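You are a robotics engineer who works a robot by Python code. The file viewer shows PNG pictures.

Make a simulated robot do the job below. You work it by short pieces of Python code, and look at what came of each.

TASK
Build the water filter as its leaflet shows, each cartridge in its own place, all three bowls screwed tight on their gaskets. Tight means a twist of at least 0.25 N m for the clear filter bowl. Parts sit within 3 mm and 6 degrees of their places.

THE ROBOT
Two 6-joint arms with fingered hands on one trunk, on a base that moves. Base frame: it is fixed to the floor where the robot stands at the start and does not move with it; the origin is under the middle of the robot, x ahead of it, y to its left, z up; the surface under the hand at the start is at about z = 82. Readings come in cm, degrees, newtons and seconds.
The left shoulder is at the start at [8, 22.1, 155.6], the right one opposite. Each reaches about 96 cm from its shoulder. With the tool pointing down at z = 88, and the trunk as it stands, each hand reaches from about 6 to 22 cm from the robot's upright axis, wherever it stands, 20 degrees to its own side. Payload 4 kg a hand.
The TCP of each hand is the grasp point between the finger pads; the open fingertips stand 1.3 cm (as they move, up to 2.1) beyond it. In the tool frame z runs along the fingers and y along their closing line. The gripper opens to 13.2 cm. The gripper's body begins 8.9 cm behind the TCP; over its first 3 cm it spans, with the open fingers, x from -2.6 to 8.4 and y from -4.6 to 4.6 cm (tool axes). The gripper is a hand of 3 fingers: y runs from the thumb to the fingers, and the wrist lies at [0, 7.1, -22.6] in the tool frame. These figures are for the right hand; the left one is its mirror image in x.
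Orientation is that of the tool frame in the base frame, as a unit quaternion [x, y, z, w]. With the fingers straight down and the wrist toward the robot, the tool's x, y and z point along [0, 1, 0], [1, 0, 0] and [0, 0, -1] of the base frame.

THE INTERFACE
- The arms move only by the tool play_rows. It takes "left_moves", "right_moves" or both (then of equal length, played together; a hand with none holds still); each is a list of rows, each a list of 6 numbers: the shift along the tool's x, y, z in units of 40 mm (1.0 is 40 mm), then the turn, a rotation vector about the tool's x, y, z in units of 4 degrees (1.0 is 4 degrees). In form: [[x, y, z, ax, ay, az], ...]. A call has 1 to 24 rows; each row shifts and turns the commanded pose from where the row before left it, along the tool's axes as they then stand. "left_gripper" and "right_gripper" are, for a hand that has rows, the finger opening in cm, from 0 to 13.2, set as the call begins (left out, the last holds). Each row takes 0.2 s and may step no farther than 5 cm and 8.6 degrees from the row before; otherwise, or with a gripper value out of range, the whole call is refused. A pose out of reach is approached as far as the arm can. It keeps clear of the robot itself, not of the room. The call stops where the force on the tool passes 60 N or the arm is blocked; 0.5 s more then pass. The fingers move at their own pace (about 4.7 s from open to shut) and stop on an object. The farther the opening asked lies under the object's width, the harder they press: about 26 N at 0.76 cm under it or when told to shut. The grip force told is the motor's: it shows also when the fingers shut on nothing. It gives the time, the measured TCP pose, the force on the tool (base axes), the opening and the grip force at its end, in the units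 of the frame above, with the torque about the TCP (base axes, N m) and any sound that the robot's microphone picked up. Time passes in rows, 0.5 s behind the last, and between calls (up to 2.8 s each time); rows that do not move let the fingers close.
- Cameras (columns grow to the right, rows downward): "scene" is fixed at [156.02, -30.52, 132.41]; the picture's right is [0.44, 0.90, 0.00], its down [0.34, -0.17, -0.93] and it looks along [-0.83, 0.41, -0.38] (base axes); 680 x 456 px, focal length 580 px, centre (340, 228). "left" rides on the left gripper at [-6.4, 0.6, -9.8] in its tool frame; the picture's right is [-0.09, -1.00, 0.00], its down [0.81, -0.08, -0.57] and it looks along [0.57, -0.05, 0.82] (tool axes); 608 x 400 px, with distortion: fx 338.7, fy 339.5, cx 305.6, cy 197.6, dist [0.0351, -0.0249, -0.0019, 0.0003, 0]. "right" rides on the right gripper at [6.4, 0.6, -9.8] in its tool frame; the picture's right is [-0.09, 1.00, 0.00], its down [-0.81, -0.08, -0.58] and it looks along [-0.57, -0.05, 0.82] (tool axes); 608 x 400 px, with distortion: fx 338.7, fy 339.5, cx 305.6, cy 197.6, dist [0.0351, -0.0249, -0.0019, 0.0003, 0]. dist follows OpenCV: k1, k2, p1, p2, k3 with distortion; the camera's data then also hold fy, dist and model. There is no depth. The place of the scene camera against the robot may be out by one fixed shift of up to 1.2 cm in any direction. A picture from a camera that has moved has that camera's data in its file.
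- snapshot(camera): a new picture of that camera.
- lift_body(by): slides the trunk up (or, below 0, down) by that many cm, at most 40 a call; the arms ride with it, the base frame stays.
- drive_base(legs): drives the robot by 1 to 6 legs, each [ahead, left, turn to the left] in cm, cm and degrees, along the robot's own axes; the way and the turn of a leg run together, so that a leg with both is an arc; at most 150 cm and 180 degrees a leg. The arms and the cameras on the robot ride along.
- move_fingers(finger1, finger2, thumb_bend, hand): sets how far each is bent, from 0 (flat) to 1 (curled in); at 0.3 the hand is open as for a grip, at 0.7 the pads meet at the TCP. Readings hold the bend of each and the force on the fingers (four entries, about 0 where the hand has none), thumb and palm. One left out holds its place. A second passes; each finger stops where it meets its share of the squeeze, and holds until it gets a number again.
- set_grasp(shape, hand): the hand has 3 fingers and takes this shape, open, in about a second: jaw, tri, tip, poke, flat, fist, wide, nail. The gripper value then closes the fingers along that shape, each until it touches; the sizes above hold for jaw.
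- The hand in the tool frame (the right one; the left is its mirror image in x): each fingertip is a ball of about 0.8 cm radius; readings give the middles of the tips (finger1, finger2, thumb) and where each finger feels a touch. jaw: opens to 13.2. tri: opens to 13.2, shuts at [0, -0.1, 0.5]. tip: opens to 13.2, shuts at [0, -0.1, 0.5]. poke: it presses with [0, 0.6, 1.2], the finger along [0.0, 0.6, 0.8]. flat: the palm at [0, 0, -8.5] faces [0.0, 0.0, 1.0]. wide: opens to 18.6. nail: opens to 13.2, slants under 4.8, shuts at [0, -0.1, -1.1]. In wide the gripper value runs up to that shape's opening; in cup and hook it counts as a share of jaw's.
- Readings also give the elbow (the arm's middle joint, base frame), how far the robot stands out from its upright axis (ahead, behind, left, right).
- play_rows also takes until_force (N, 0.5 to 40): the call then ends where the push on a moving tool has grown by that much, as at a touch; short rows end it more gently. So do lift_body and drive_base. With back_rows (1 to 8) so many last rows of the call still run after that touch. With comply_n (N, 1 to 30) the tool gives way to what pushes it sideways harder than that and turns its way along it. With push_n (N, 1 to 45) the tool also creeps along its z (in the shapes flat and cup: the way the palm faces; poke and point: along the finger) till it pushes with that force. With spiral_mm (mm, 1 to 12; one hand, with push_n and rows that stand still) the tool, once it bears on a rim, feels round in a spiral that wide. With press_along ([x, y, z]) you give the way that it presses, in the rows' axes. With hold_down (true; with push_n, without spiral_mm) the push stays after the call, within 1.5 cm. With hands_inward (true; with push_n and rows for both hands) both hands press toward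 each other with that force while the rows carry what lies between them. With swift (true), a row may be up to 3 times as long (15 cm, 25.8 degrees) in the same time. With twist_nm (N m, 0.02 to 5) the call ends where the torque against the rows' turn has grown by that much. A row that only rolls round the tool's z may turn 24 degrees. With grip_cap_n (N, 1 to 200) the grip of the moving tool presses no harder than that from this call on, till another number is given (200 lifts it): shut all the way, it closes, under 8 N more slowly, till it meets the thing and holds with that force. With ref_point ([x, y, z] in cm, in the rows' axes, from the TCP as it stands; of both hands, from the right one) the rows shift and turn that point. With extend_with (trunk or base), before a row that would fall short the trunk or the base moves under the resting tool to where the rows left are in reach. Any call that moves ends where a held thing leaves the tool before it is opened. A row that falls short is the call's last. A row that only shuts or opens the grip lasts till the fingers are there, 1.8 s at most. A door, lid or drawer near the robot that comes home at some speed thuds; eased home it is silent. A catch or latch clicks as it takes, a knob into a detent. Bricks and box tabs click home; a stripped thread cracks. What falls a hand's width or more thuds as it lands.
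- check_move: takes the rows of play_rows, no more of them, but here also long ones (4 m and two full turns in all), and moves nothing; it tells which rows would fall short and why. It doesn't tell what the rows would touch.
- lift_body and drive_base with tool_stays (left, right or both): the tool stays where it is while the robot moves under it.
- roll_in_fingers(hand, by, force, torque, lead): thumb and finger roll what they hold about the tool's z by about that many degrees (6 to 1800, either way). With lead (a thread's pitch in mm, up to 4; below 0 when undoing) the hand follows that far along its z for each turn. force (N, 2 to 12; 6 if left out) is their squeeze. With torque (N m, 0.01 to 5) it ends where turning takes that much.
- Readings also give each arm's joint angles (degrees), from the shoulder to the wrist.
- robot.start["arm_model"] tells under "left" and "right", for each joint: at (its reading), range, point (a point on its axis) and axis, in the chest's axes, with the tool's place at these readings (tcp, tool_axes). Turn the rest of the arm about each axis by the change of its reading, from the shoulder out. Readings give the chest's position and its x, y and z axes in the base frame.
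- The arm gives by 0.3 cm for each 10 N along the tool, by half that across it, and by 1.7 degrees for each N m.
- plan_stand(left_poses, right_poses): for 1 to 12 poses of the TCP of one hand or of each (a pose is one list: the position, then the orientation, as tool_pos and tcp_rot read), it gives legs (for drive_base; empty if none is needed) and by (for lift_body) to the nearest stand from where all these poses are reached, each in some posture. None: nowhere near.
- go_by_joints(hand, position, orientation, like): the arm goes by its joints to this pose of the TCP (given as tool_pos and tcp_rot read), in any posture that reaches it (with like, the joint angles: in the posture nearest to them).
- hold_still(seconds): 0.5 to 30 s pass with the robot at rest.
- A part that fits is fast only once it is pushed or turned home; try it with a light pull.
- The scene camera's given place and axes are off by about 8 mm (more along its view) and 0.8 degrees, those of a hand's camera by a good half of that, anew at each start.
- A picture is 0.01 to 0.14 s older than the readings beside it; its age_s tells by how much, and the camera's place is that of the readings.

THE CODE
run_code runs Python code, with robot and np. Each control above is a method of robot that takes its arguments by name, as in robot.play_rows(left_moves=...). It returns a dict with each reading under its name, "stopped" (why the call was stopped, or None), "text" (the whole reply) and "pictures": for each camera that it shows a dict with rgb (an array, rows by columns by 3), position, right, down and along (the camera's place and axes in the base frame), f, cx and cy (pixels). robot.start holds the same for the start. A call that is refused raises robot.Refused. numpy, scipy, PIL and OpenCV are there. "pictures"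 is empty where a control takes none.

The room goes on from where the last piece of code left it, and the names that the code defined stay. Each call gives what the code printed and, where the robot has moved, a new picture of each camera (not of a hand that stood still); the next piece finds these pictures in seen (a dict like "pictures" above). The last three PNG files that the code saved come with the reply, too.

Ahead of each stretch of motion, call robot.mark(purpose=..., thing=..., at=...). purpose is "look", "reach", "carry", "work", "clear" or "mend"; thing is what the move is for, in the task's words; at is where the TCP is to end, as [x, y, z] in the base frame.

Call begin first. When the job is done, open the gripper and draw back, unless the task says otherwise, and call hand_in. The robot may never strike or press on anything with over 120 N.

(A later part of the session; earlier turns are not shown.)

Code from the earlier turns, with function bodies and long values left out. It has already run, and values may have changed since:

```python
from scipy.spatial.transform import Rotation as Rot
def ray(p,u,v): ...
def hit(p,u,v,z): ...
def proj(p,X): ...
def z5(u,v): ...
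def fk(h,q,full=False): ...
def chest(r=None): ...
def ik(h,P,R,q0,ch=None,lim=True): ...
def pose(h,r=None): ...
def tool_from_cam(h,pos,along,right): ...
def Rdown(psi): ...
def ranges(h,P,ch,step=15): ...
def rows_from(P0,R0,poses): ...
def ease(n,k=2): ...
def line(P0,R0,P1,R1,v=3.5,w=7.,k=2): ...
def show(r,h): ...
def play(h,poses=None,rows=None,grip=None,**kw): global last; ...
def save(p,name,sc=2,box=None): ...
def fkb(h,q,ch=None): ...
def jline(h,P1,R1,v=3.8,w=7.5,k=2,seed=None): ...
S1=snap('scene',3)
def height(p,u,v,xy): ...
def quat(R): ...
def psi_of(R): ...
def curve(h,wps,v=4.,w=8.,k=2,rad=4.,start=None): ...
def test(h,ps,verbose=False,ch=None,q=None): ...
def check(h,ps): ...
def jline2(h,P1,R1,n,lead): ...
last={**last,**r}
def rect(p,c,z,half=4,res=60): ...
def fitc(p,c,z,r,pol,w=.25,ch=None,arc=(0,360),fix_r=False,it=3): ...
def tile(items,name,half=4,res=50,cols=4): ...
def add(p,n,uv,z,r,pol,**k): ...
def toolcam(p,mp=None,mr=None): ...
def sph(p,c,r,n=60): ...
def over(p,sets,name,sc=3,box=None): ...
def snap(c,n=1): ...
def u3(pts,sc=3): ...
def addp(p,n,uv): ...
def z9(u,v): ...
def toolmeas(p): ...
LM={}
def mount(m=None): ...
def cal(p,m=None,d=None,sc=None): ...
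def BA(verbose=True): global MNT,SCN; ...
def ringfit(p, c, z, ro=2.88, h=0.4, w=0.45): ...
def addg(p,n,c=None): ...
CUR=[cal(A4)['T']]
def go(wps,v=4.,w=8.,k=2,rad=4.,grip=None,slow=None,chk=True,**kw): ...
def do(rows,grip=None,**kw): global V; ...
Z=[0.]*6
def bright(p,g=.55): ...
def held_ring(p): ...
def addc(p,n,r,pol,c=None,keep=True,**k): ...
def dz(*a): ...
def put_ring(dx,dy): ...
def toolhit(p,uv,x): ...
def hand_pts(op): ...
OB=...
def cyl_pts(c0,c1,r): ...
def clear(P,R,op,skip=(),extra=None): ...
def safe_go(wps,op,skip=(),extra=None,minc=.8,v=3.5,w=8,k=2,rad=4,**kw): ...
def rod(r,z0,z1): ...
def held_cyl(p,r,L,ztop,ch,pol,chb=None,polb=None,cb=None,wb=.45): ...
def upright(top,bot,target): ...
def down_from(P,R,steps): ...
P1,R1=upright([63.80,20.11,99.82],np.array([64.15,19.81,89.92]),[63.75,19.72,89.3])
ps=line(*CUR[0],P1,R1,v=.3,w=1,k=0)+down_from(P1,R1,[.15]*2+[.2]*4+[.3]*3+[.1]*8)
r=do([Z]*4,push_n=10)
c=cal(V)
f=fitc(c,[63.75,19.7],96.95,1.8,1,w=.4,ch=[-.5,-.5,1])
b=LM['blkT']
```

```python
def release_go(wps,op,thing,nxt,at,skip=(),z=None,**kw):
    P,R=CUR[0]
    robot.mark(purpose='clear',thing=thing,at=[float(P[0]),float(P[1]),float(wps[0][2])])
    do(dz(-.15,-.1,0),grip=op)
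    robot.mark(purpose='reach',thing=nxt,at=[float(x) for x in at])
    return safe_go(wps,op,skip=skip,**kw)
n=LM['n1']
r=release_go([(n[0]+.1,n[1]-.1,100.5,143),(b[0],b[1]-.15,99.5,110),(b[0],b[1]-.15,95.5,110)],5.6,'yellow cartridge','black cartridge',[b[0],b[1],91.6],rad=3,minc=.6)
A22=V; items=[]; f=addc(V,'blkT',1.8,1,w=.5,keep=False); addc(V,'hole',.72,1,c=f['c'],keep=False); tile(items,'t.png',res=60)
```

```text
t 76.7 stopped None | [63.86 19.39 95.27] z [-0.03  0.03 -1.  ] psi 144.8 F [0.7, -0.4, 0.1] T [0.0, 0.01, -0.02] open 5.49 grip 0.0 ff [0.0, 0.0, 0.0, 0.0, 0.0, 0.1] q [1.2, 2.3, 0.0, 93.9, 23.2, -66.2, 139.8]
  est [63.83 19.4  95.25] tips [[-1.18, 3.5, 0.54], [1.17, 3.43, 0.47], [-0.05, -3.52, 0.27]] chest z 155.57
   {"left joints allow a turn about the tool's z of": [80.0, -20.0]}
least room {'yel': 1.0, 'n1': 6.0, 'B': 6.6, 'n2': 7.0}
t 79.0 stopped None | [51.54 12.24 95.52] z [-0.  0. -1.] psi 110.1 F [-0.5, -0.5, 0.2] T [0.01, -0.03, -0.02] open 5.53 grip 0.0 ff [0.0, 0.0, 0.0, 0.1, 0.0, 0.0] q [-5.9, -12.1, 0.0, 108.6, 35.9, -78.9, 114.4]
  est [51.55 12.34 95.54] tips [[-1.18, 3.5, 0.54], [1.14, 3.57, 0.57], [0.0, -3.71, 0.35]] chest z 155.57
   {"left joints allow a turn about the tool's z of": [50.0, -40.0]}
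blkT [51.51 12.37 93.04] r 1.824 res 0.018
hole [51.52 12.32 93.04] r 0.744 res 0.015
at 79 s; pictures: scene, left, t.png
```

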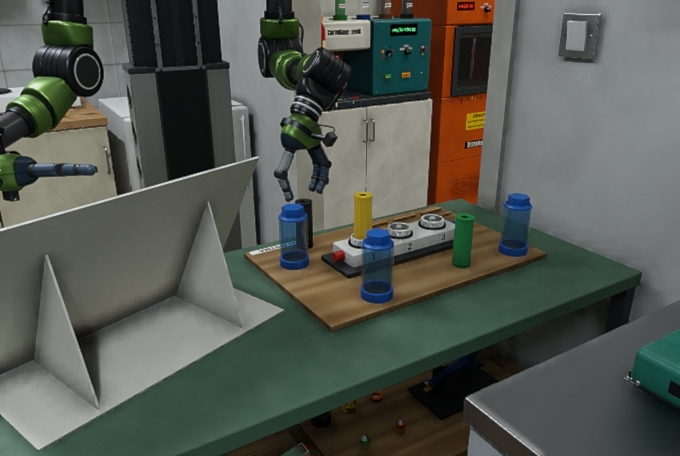

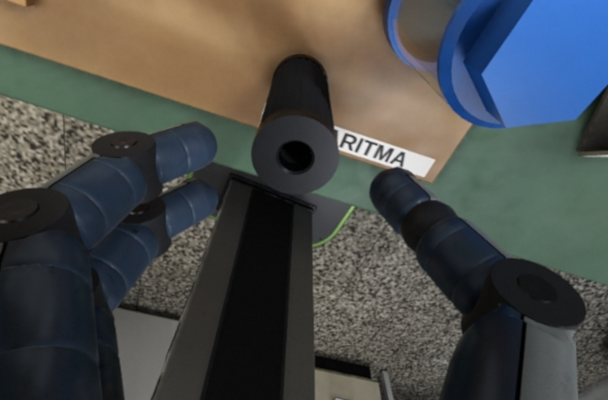

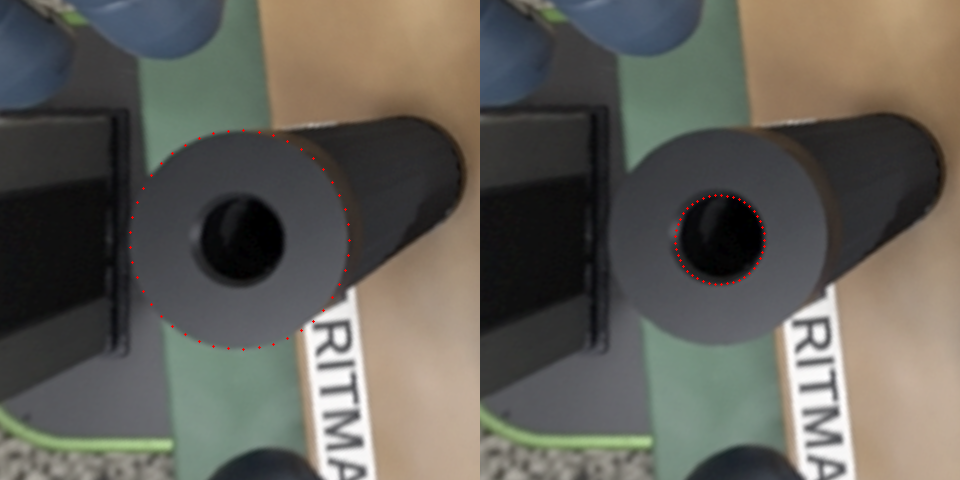

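```python
r=go([(51.61,12.15,91.6,110)],v=1.3,k=1)
r=do([Z],grip=2.0,grip_cap_n=14); A23=V
if 2.6<r['left_opening']<3.2 and r['left_grip_force']>10:
    n=LM['n2']; T=n-Rdown(145)@[0,.15,0]; P=CUR[0][0]
    robot.mark(purpose='carry',thing='black cartridge',at=[float(T[0]),float(T[1]),95.4])
    r=safe_go([(P[0],P[1]+.3,96,112),(55,23,99.6,132),(T[0],T[1],99.6,145),(T[0],T[1],98.2,145)],2.9,skip=('blk',),extra=rod(1.8,0,8.4),minc=.5,v=2.8,rad=4)
    A24=V; items=[]
    top,bot=held_cyl(V,1.8,9.9,-1.5,[1/3]*3,1)
    addc(V,'n2',1.95,1,arc=(0,150),keep=False,fix_r=True,w=.15); addc(V,'gk2',2.89,1,c=np.r_[LM['n2'][:2],87.0],arc=(-10,120),keep=False,fix_r=True)
    tile(items,'t.png'); save(snap('scene',3),'s.png',8,(350,160,450,260))
```

```text
t 80.3 stopped None | [51.67 12.2  91.58] z [ 0.  0. -1.] psi 110.0 F [-0.2, 0.6, 0.0] T [-0.02, 0.02, -0.02] open 5.53 grip 0.2 ff [0.1, 0.0, 0.0, 0.0, 0.0, 0.0] q [-6.1, -11.8, 0.0, 101.8, 37.0, -73.3, 110.5]
  est [51.68 12.22 91.66] tips [[-1.18, 3.5, 0.54], [1.14, 3.57, 0.57], [0.0, -3.71, 0.35]] chest z 155.57
   {"left joints allow a turn about the tool's z of": [70.0, -40.0]}
t 81.4 stopped None | [51.59 12.14 91.49] z [ 0. -0. -1.] psi 110.0 F [-0.7, -0.7, 0.0] T [0.02, 0.02, 0.01] open 2.78 grip 12.0 ff [5.7, 4.9, 0.0, 0.0, 10.7, 0.0] q [-6.1, -11.9, 0.0, 101.7, 37.1, -73.2, 110.4]
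  est [51.61 12.22 91.55] tips [[-1.21, 2.2, 0.58], [1.16, 2.13, 0.49], [-0.08, -2.06, 0.26]] chest z 155.57
   {'left_mean force': [0.08, -0.24, 0.46], 'left_touch': [[-0.74, 1.71, 0.53], [0.74, 1.63, 0.47], [-0.03, -1.56, 0.31]], 'right_mean force': [-0.22, -0.11, 0.07], "left joints allow a turn about the tool's z of": [70.0, -40.0]}
least room {'n2': 0.8, 'head': 2.8, 'yel': 4.7, 'n3': 4.8}
t 84.1 stopped None | [63.01 28.32 98.4 ] z [-0. -0. -1.] psi 144.8 F [0.2, 0.0, -2.1] T [0.01, 0.0, -0.02] open 2.79 grip 13.6 ff [6.5, 5.8, 0.0, 0.1, 12.2, 0.0] q [15.1, 2.1, 0.0, 98.7, 30.7, -75.0, 128.5]
  est [63.02 28.29 98.35] tips [[-1.21, 2.2, 0.58], [1.16, 2.13, 0.49], [-0.08, -2.06, 0.26]] chest z 155.57
   {'left_touch': [[-0.82, 1.68, 0.51], [0.79, 1.61, 0.5], [0.03, -1.52, 0.29]], "left joints allow a turn about the tool's z of": [70.0, -30.0]}
top [ 63.05  28.79 100.35] [-0.42  0.27 -2.  ] bottom [63.25 28.84 90.45] [-0.58  0.12  7.9 ] lean [-1.17 -0.29] res 0.02 0.021
n2 [62.83 28.37 88.63] r 1.950 res 0.007
gk2 [62.88 28.26 87.  ] r 2.890 res 0.006
at 84 s; pictures: scene, left, t.png, s.png
```

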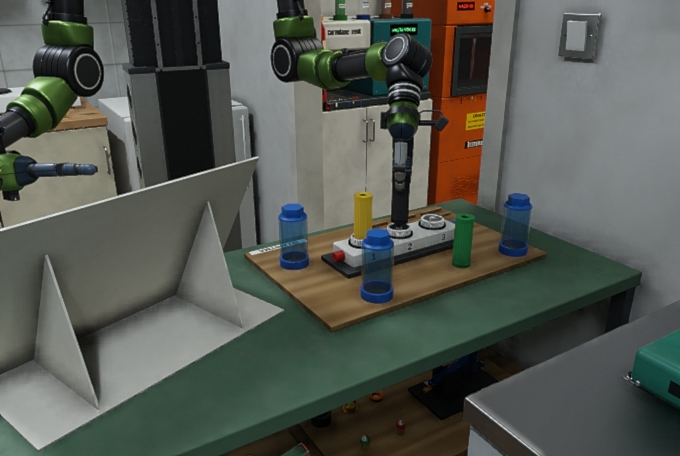

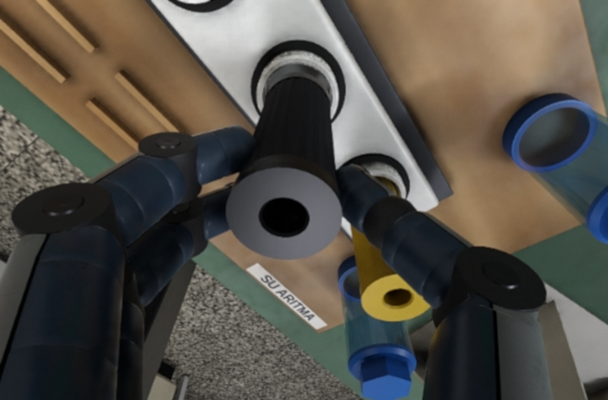

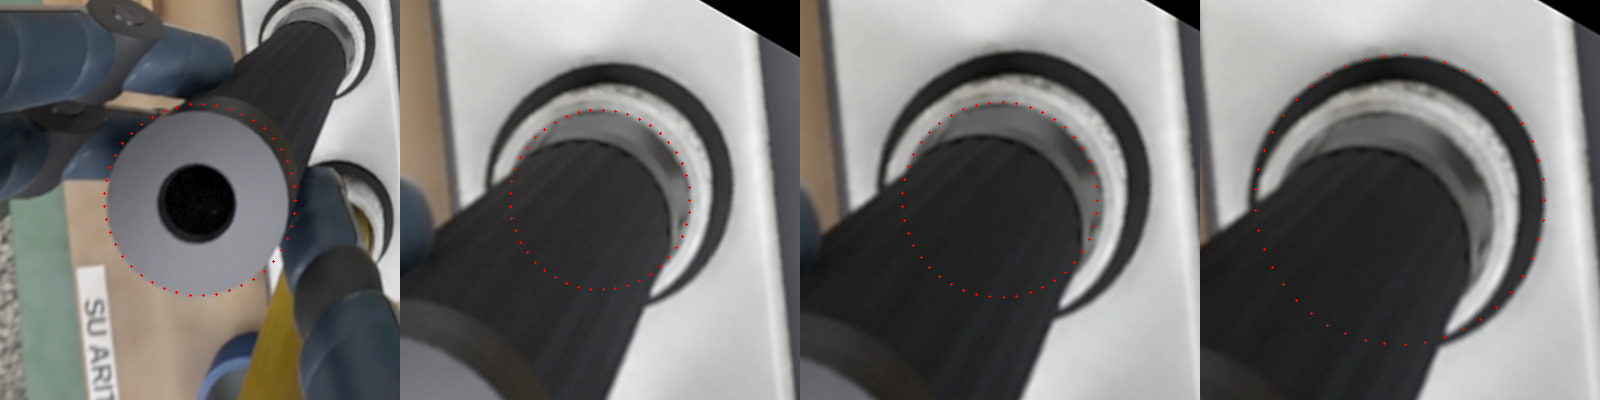

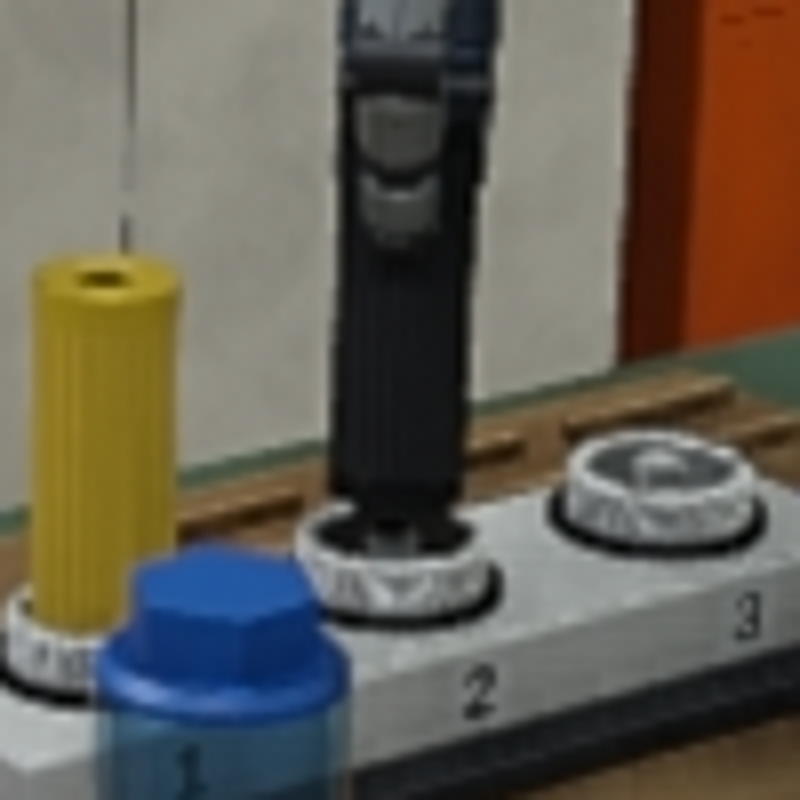

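```python
items=[]
Vb=dict(V,rgb=np.clip(V['rgb'].astype(float)*2.5,0,255).astype(np.uint8))
top,bot=held_cyl(Vb,1.8,9.9,-1.55,[1/3]*3,-1,polb=1,wb=.3)
tile(items,'t.png',res=80)
```

```text
top [ 62.85  28.52 100.05] [-0.08  0.28 -1.7 ] bottom [62.85 28.2  90.15] [0.17 0.08 8.2 ] lean [-0.01  1.83] res 0.009 0.007
at 84 s; pictures: t.png
```

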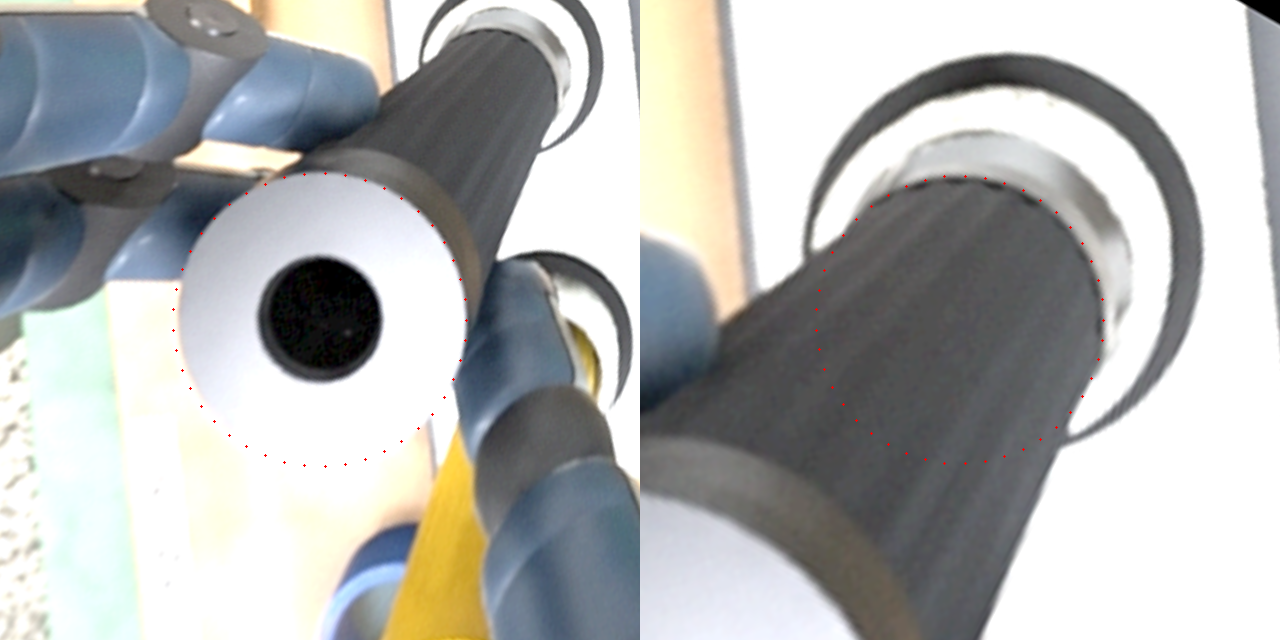

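```python
def seat(top_t,bot_t,neck):
    P,R=CUR[0]
    P1,R1=upright(P+R@top_t,P+R@bot_t,[*neck,89.3])
    ps=line(*CUR[0],P1,R1,v=.3,w=1,k=0)+down_from(P1,R1,[.15]*2+[.2]*4+[.3]*3+[.1]*8)
    r=do(rows_from(*CUR[0],ps),until_force=8); z=CUR[0][0][2]-(P1[2]-89.3); print('foot z',z); return z
z=seat([0.03,.28,-1.55],[0,.08,8.35],[62.84,28.35])
save(snap('scene',3),'s.png',8,(350,160,450,260))
```

```text
t 88.2 stopped stopped in row 18 (left hand): the force on the tool changed by as much as was asked; the commanded pose now lies on the row's line, as far along as the tool got | [63.28 28.23 95.55] z [-0.02  0.01 -1.  ] psi 144.8 F [-0.7, -0.8, 1.6] T [0.02, 0.02, -0.01] open 2.71 grip 14.1 ff [7.2, 6.4, 0.0, 0.1, 13.0, 0.1] q [14.5, 2.6, 0.0, 93.8, 30.4, -71.6, 126.9]
  est [63.26 28.22 95.5 ] tips [[-1.19, 2.11, 0.57], [1.16, 2.13, 0.49], [-0.08, -2.06, 0.26]] chest z 155.56
   {'left_touch': [[-0.83, 1.68, 0.5], [0.77, 1.56, 0.5], [-0.01, -1.53, 0.33]], "left joints allow a turn about the tool's z of": [70.0, -30.0], 'stopped in row 18 (left hand)': "the force on the tool changed by as much as was asked; the commanded pose now lies on the row's line, as far along as the tool got"}
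foot z 87.14985278816111
at 88 s; pictures: scene, left, s.png
```

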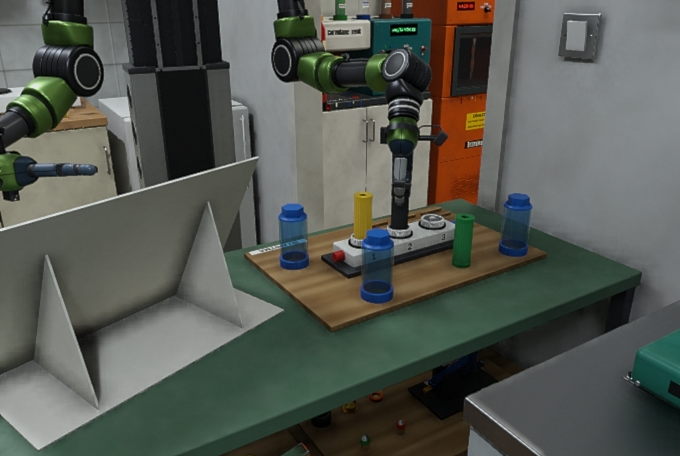

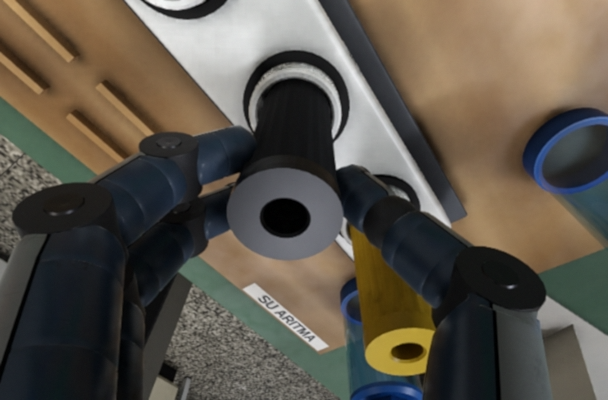

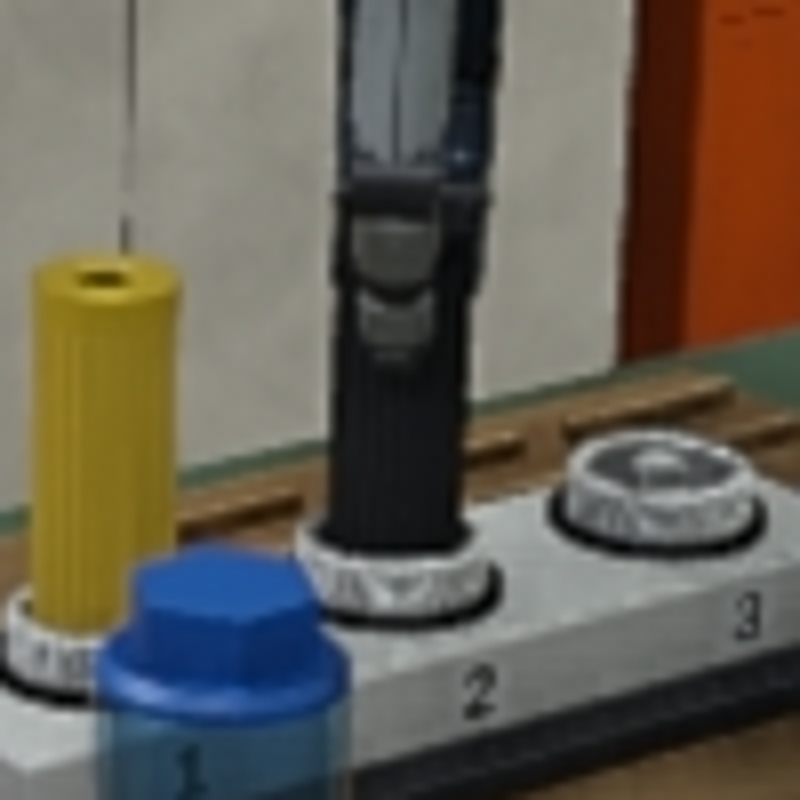

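```python
OB['blk']=[(*LM['n2'][:2],1.8,97.0)]
def release_go(wps,op,thing,nxt,at,skip=(),**kw):
    P,R=CUR[0]
    robot.mark(purpose='clear',thing=thing,at=[float(P[0]),float(P[1]),float(wps[0][2])])
    ps=curve('left',wps,kw.get('v',3.5),8,2,kw.get('rad',3),start=CUR[0]); cl=[clear(p,r_,op,skip) for p,r_ in ps]
    m=min(cl,key=lambda c:min(c.values())); print('least room',m); assert min(m.values())>=kw.get('minc',.6)
    rows=rows_from(*CUR[0],ps); t=robot.check_move(left_moves=rows)['text']; assert t.startswith('every row'),t
    play('left',rows=[Z],grip=op)
    robot.mark(purpose='reach',thing=nxt,at=[float(x) for x in at])
    return do(rows)
g=hit(cal(S1),*z5(1175,233),93.05); print(g)
T=g-Rdown(145)@[0,.25,0]; P=CUR[0][0]
r=release_go([(P[0]-.1,P[1],100.5,145),(T[0],T[1],99.8,145),(T[0],T[1],95.5,145)],5.6,'black cartridge','green cartridge',[T[0],T[1],91.6])
A25=V; items=[]; f=addc(V,'grnT',1.8,-1,c=g,w=.5,keep=False,ch=[-.5,1,-.5]); addc(V,'hole',.72,1,c=f['c'],keep=False); addc(V,'grnB',1.8,-1,c=np.r_[f['c'][:2],83.2],keep=False,ch=[-.5,1,-.5],arc=(-10,120),fix_r=True); tile(items,'t.png',res=60)
```

```text
[73.37 36.36 93.05]
least room {'blk': 0.8, 'yel': 4.0, 'n2': 6.4, 'n3': 7.2}
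t 89.6 stopped None | [63.03 28.15 95.46] z [-0.02  0.01 -1.  ] psi 144.8 F [1.1, -0.1, -0.2] T [0.0, 0.05, -0.03] open 5.53 grip 0.0 ff [0.0, 0.1, 0.0, 0.2, 0.0, 0.0] q [14.6, 2.5, 0.0, 93.8, 30.5, -71.5, 126.8]
t 91.8 stopped None | [73.31 36.2  95.42] z [-0. -0. -1.] psi 145.2 F [0.4, 0.6, 0.0] T [0.0, 0.0, -0.02] open 5.52 grip 0.1 ff [0.0, 0.0, 0.0, 0.0, 0.1, 0.0] q [20.6, 21.9, 0.0, 67.6, 34.6, -68.3, 117.7]
  est [73.22 36.23 95.45] tips [[-1.17, 3.62, 0.52], [1.15, 3.58, 0.56], [0.02, -3.69, 0.37]] chest z 155.52
   {"left joints allow a turn about the tool's z of": [90.0, -40.0]}
grnT [73.46 36.09 93.05] r 1.827 res 0.010
hole [73.46 36.08 93.05] r 0.788 res 0.007
grnB [73.5  36.13 83.2 ] r 1.800 res 0.017
at 92 s; pictures: scene, left, t.png
```

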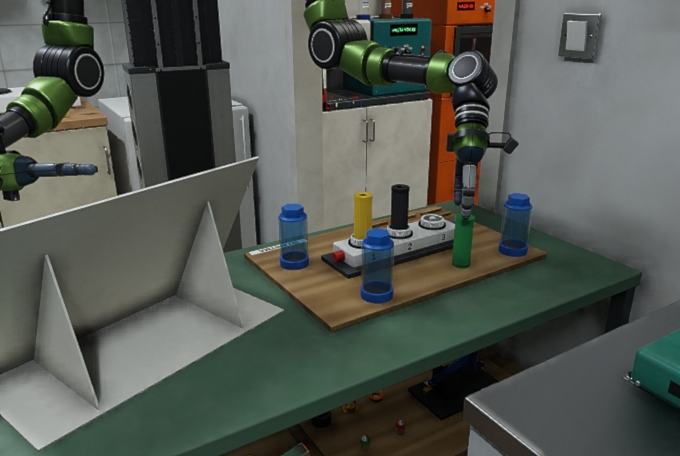

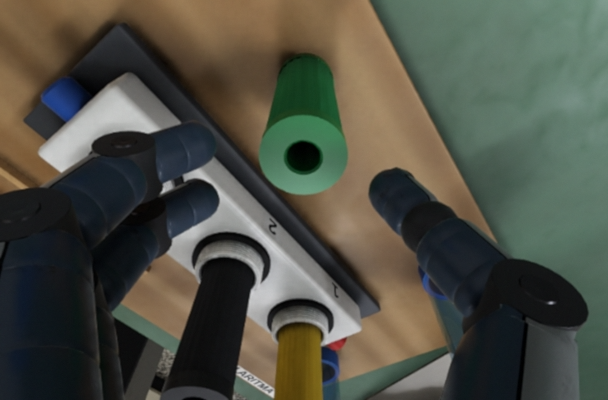

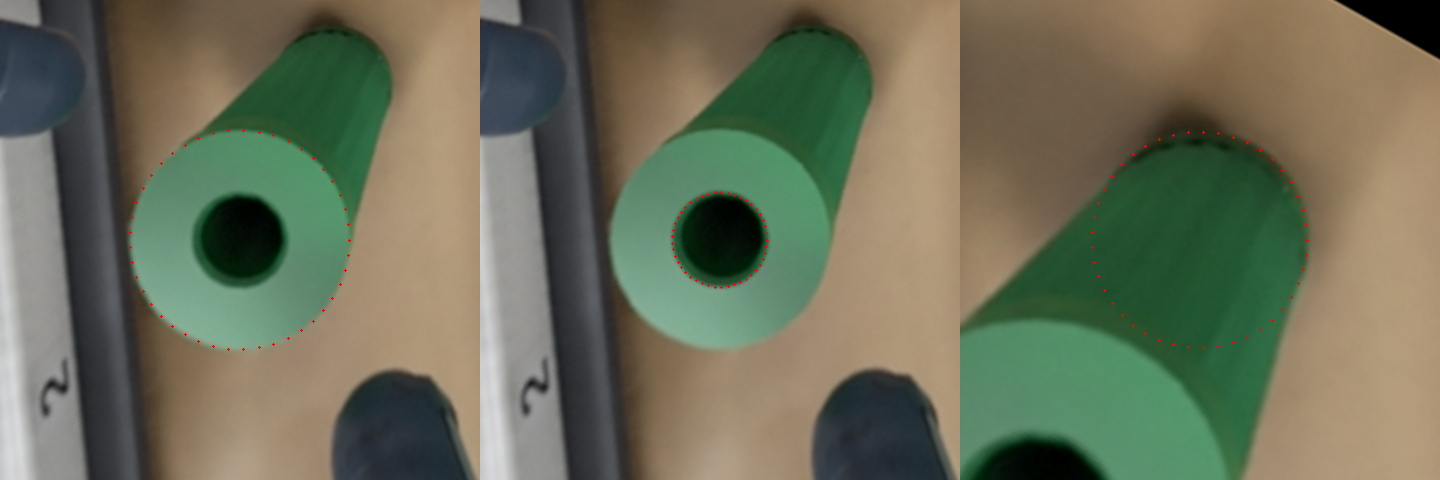

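```python
T=np.array([73.5,36.15,0])-Rdown(145)@[0,.25,0]
r=go([(T[0],T[1],91.6,145)],v=1.3,k=1)
r=do([Z],grip=2.0,grip_cap_n=14); A26=V
if 2.6<r['left_opening']<3.2 and r['left_grip_force']>9:
    n=LM['n3']; T=n-Rdown(145)@[0,.1,0]; P=CUR[0][0]
    robot.mark(purpose='carry',thing='green cartridge',at=[float(T[0]),float(T[1]),95.4])
    r=safe_go([(P[0],P[1],99.6,145),(T[0],T[1],99.6,145),(T[0],T[1],98.2,145)],2.9,skip=('grn',),extra=rod(1.8,0,8.4),minc=.5,v=2.8,rad=4)
    A27=V; items=[]
    top,bot=held_cyl(V,1.8,9.9,-1.5,[-.5,1,-.5],-1)
    addc(V,'n3',1.95,1,arc=(0,150),keep=False,fix_r=True,w=.15); addc(V,'gk3',2.89,1,c=np.r_[LM['n3'][:2],87.0],arc=(-10,120),keep=False,fix_r=True)
    tile(items,'t.png'); save(snap('scene',3),'s.png',8,(380,150,480,250))
```

```text
t 93.2 stopped None | [73.83 36.04 91.64] z [ 0. -0. -1.] psi 144.6 F [-0.5, -0.1, -0.5] T [-0.01, 0.01, -0.01] open 5.52 grip 0.1 ff [0.1, 0.0, 0.1, 0.0, 0.0, 0.1] q [20.3, 24.2, 0.0, 57.6, 37.3, -62.0, 112.3]
  est [73.79 36.07 91.57] tips [[-1.17, 3.62, 0.52], [1.15, 3.58, 0.56], [0.02, -3.69, 0.37]] chest z 155.52
   {"left joints allow a turn about the tool's z of": [50.0, -40.0]}
t 95.1 stopped None | [73.93 35.88 91.59] z [ 0. -0. -1.] psi 144.6 F [-0.5, -0.4, 0.4] T [-0.04, -0.01, 0.01] open 2.78 grip 13.5 ff [6.5, 5.9, 0.0, 0.0, 12.2, 0.0] q [20.3, 24.2, 0.0, 57.6, 37.2, -62.0, 112.4]
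  est [73.89 35.97 91.65] tips [[-1.21, 2.11, 0.5], [1.17, 2.08, 0.51], [-0.05, -2.17, 0.32]] chest z 155.52
   {'left_mean force': [-0.16, -0.12, -0.08], 'left_touch': [[-0.9, 1.66, 0.45], [0.78, 1.66, 0.48], [0.11, -1.5, 0.24]], 'right_mean force': [0.0, 0.06, 0.02], "left joints allow a turn about the tool's z of": [50.0, -40.0]}
least room {'n3': 0.8, 'head': 2.8, 'blk': 4.7, 'n2': 4.8}
t 97.3 stopped None | [62.05 36.99 98.21] z [ 0.    0.01 -1.  ] psi 145.3 F [0.0, -0.5, -0.8] T [0.01, -0.01, -0.01] open 2.78 grip 14.4 ff [6.5, 6.0, 0.0, 0.0, 12.2, 0.0] q [27.1, 5.2, 0.0, 94.9, 35.1, -80.4, 118.2]
  est [61.97 36.99 98.14] tips [[-1.21, 2.11, 0.5], [1.17, 2.08, 0.51], [-0.05, -2.17, 0.32]] chest z 155.52
   {'left_touch': [[-0.88, 1.58, 0.47], [0.85, 1.66, 0.52], [0.13, -1.5, 0.27]], "left joints allow a turn about the tool's z of": [60.0, -40.0]}
top [61.78 37.14 99.84] [-0.03  0.24 -1.7 ] bottom [61.92 37.12 89.94] [-0.04  0.1   8.2 ] lean [-0.81  0.14] res 0.011 0.008
n3 [61.93 37.18 88.63] r 1.950 res 0.007
gk3 [62.   37.03 87.  ] r 2.890 res 0.006
at 97 s; pictures: scene, left, t.png, s.png
```

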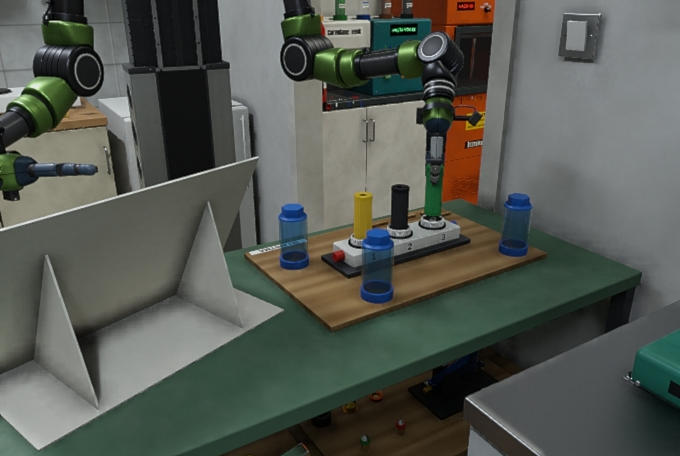

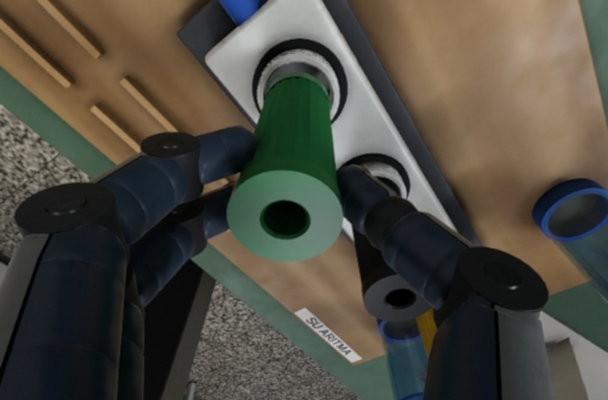

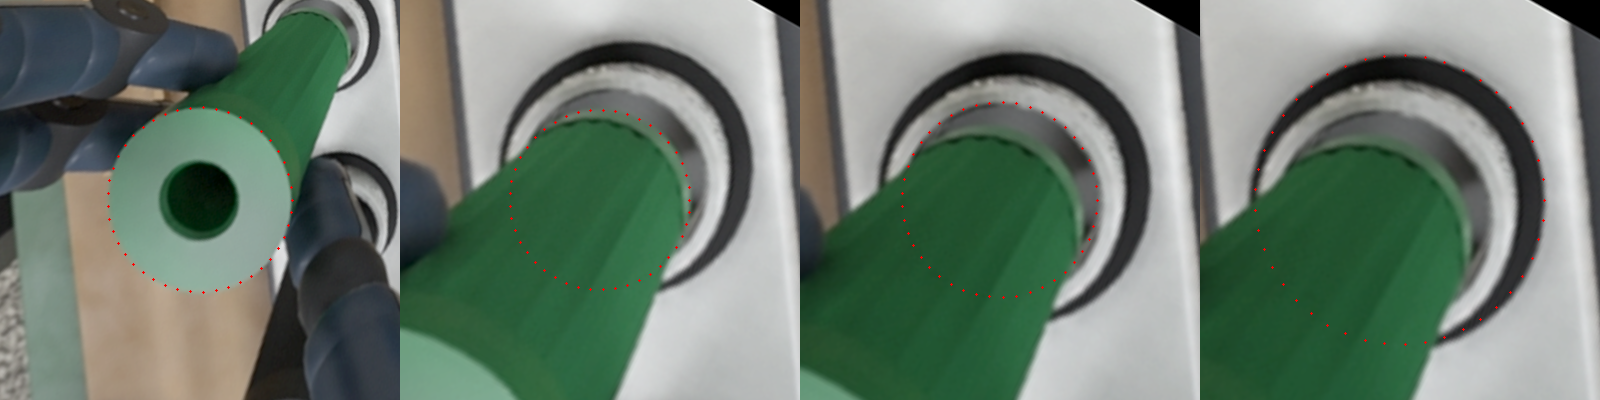

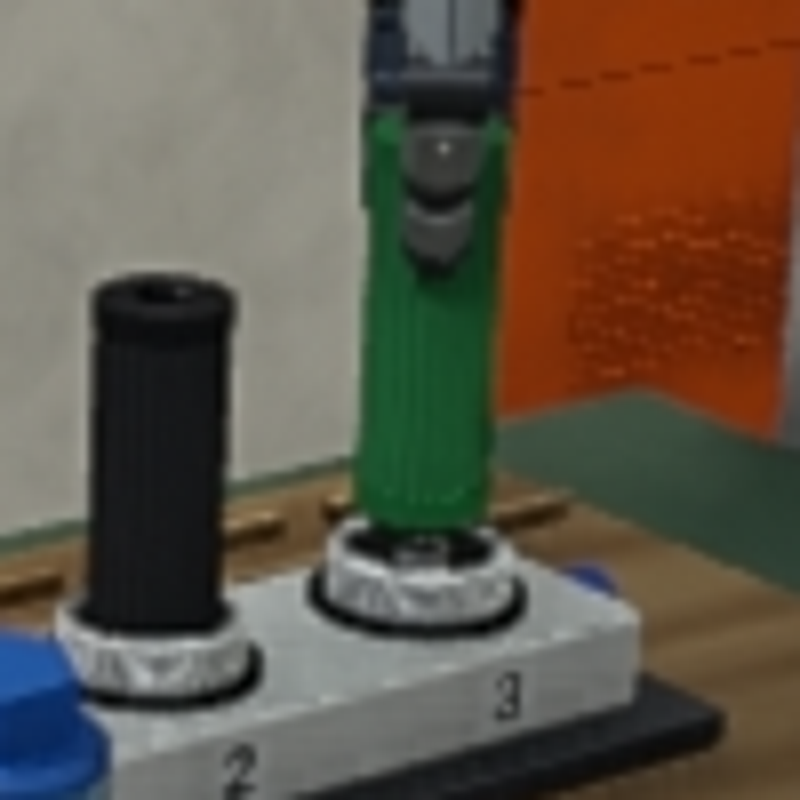

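```python
z=seat([0.03,.24,-1.6],[0,.1,8.3],[61.94,37.15])
def psirange(P,ch):
    q,e=ik('left',P,Rdown(130),[10,10,0,80,30,-70,120],ch)
    if e>.05: return None
    out=[]
    for sg in(-1,1):
        qq=q;psi=130
        while abs(psi)<220:
            q2,e=ik('left',P,Rdown(psi+sg*5),qq,ch)
            if e>.05: break
            qq=q2;psi+=sg*5
        out.append(psi)
    return out
for cx,cz in((11.15,155.55),(11.15,158.6),(7,158.6),(4,158.6)):
    ch=(np.array([cx,-.1,cz]),np.eye(3))
    print(cx,cz,[[psirange(np.r_[LM[n][:2],z_],ch) for n in('n1','n2','n3')] for z_ in(99,96.3)])
```

```text
t 101.7 stopped stopped in row 19 (left hand): the force on the tool changed by as much as was asked; the commanded pose now lies on the row's line, as far along as the tool got | [62.24 36.99 95.31] z [-0.01  0.01 -1.  ] psi 145.3 F [-0.4, -0.2, 1.5] T [-0.08, 0.01, 0.03] open 2.87 grip 14.3 ff [7.4, 7.0, 0.0, 0.0, 13.3, 0.1] q [26.7, 5.8, 0.0, 89.7, 34.9, -76.8, 116.1]
  est [62.18 37.07 95.3 ] tips [[-1.11, 2.11, 0.42], [1.17, 2.08, 0.51], [-0.05, -2.17, 0.32]] chest z 155.53
   {'left_touch': [[-0.9, 1.59, 0.52], [0.82, 1.66, 0.57], [0.1, -1.5, 0.33]], "left joints allow a turn about the tool's z of": [60.0, -40.0], 'stopped in row 19 (left hand)': "the force on the tool changed by as much as was asked; the commanded pose now lies on the row's line, as far along as the tool got"}
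foot z 86.99859436867169
11.15 155.55 [[[70, 170], [80, 180], [90, 190]], [[60, 170], [70, 180], [80, 190]]]
11.15 158.6 [[[60, 170], [70, 180], [80, 190]], [[50, 170], [60, 180], [70, 190]]]
7 158.6 [[[50, 170], [65, 180], [70, 190]], [[35, 170], [50, 180], [50, 190]]]
4 158.6 [[[40, 170], [50, 180], [55, 190]], [[-175, 170], [-165, 180], [-155, 190]]]
at 102 s; pictures: scene, left
```

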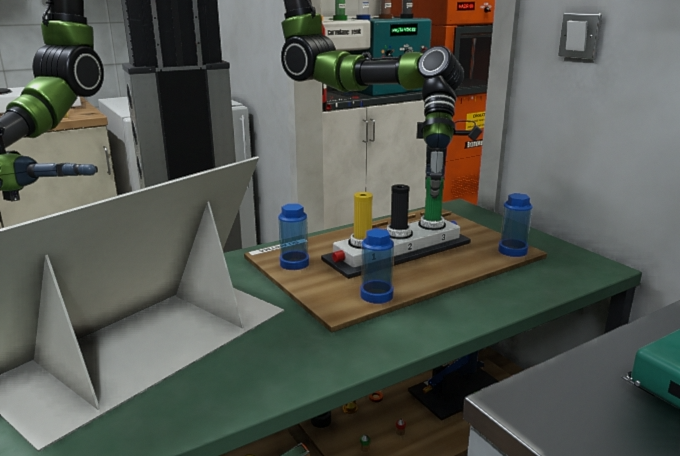

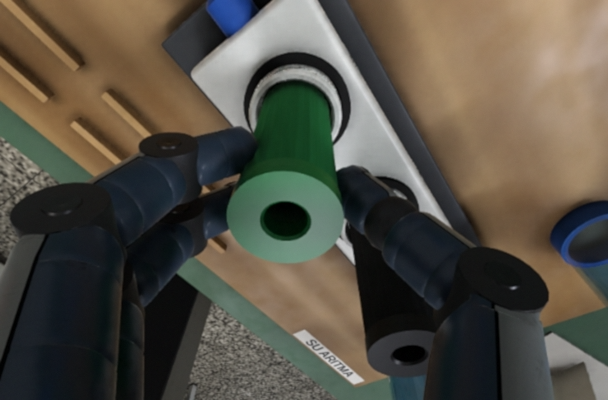

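```python
OB['grn']=[(*LM['n3'][:2],1.8,97.0)]
c=hit(cal(S1),*z5(1445,131),94.95)+[.1,-.2,0]; print(c)
T=c-Rdown(170)@[0,.15,0]; P=CUR[0][0]
wps=[(P[0]-.1,P[1],100.8,147),(T[0],T[1],100.5,170),(T[0],T[1],97.5,170)]
ps=curve('left',wps,3.2,8,2,3,start=CUR[0]); print(min(min(clear(p,r_,5.6).values()) for p,r_ in ps))
rows=rows_from(*CUR[0],ps); t=robot.check_move(left_moves=rows)['text']; assert t.startswith('every row'),t
robot.mark(purpose='clear',thing='green cartridge',at=[float(P[0]),float(P[1]),100.5])
play('left',rows=[Z],grip=5.6)
robot.mark(purpose='reach',thing='clear filter bowl',at=[float(T[0]),float(T[1]),92.7])
r=do(rows,grip=7.6)
A28=V; save(bright(V,.8),'l.png',3); save(snap('scene',3),'s.png',8,(340,160,560,270))
```

```text
[73.08 49.51 94.95]
1.0
t 102.9 stopped None | [62.12 36.98 95.35] z [-0.01  0.01 -1.  ] psi 145.3 F [0.2, -0.7, -0.4] T [0.02, 0.02, 0.03] open 5.46 grip 0.1 ff [0.0, 0.0, 0.1, 0.0, 0.1, 0.0] q [26.7, 5.8, 0.0, 89.6, 34.9, -76.7, 116.0]
t 105.4 stopped None | [73.21 49.46 97.5 ] z [-0. -0. -1.] psi 169.7 F [0.2, 0.5, 0.2] T [0.02, 0.02, 0.01] open 7.56 grip 0.0 ff [0.1, 0.0, 0.0, 0.0, 0.1, 0.0] q [31.3, 28.0, 0.0, 61.6, 29.3, -60.9, 130.5]
  est [73.16 49.47 97.51] tips [[-1.15, 4.55, 0.55], [1.18, 4.66, 0.44], [-0.02, -4.67, 0.41]] chest z 155.48
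   {"left joints allow a turn about the tool's z of": [60.0, -30.0]}
at 105 s; pictures: scene, left, l.png, s.png
```

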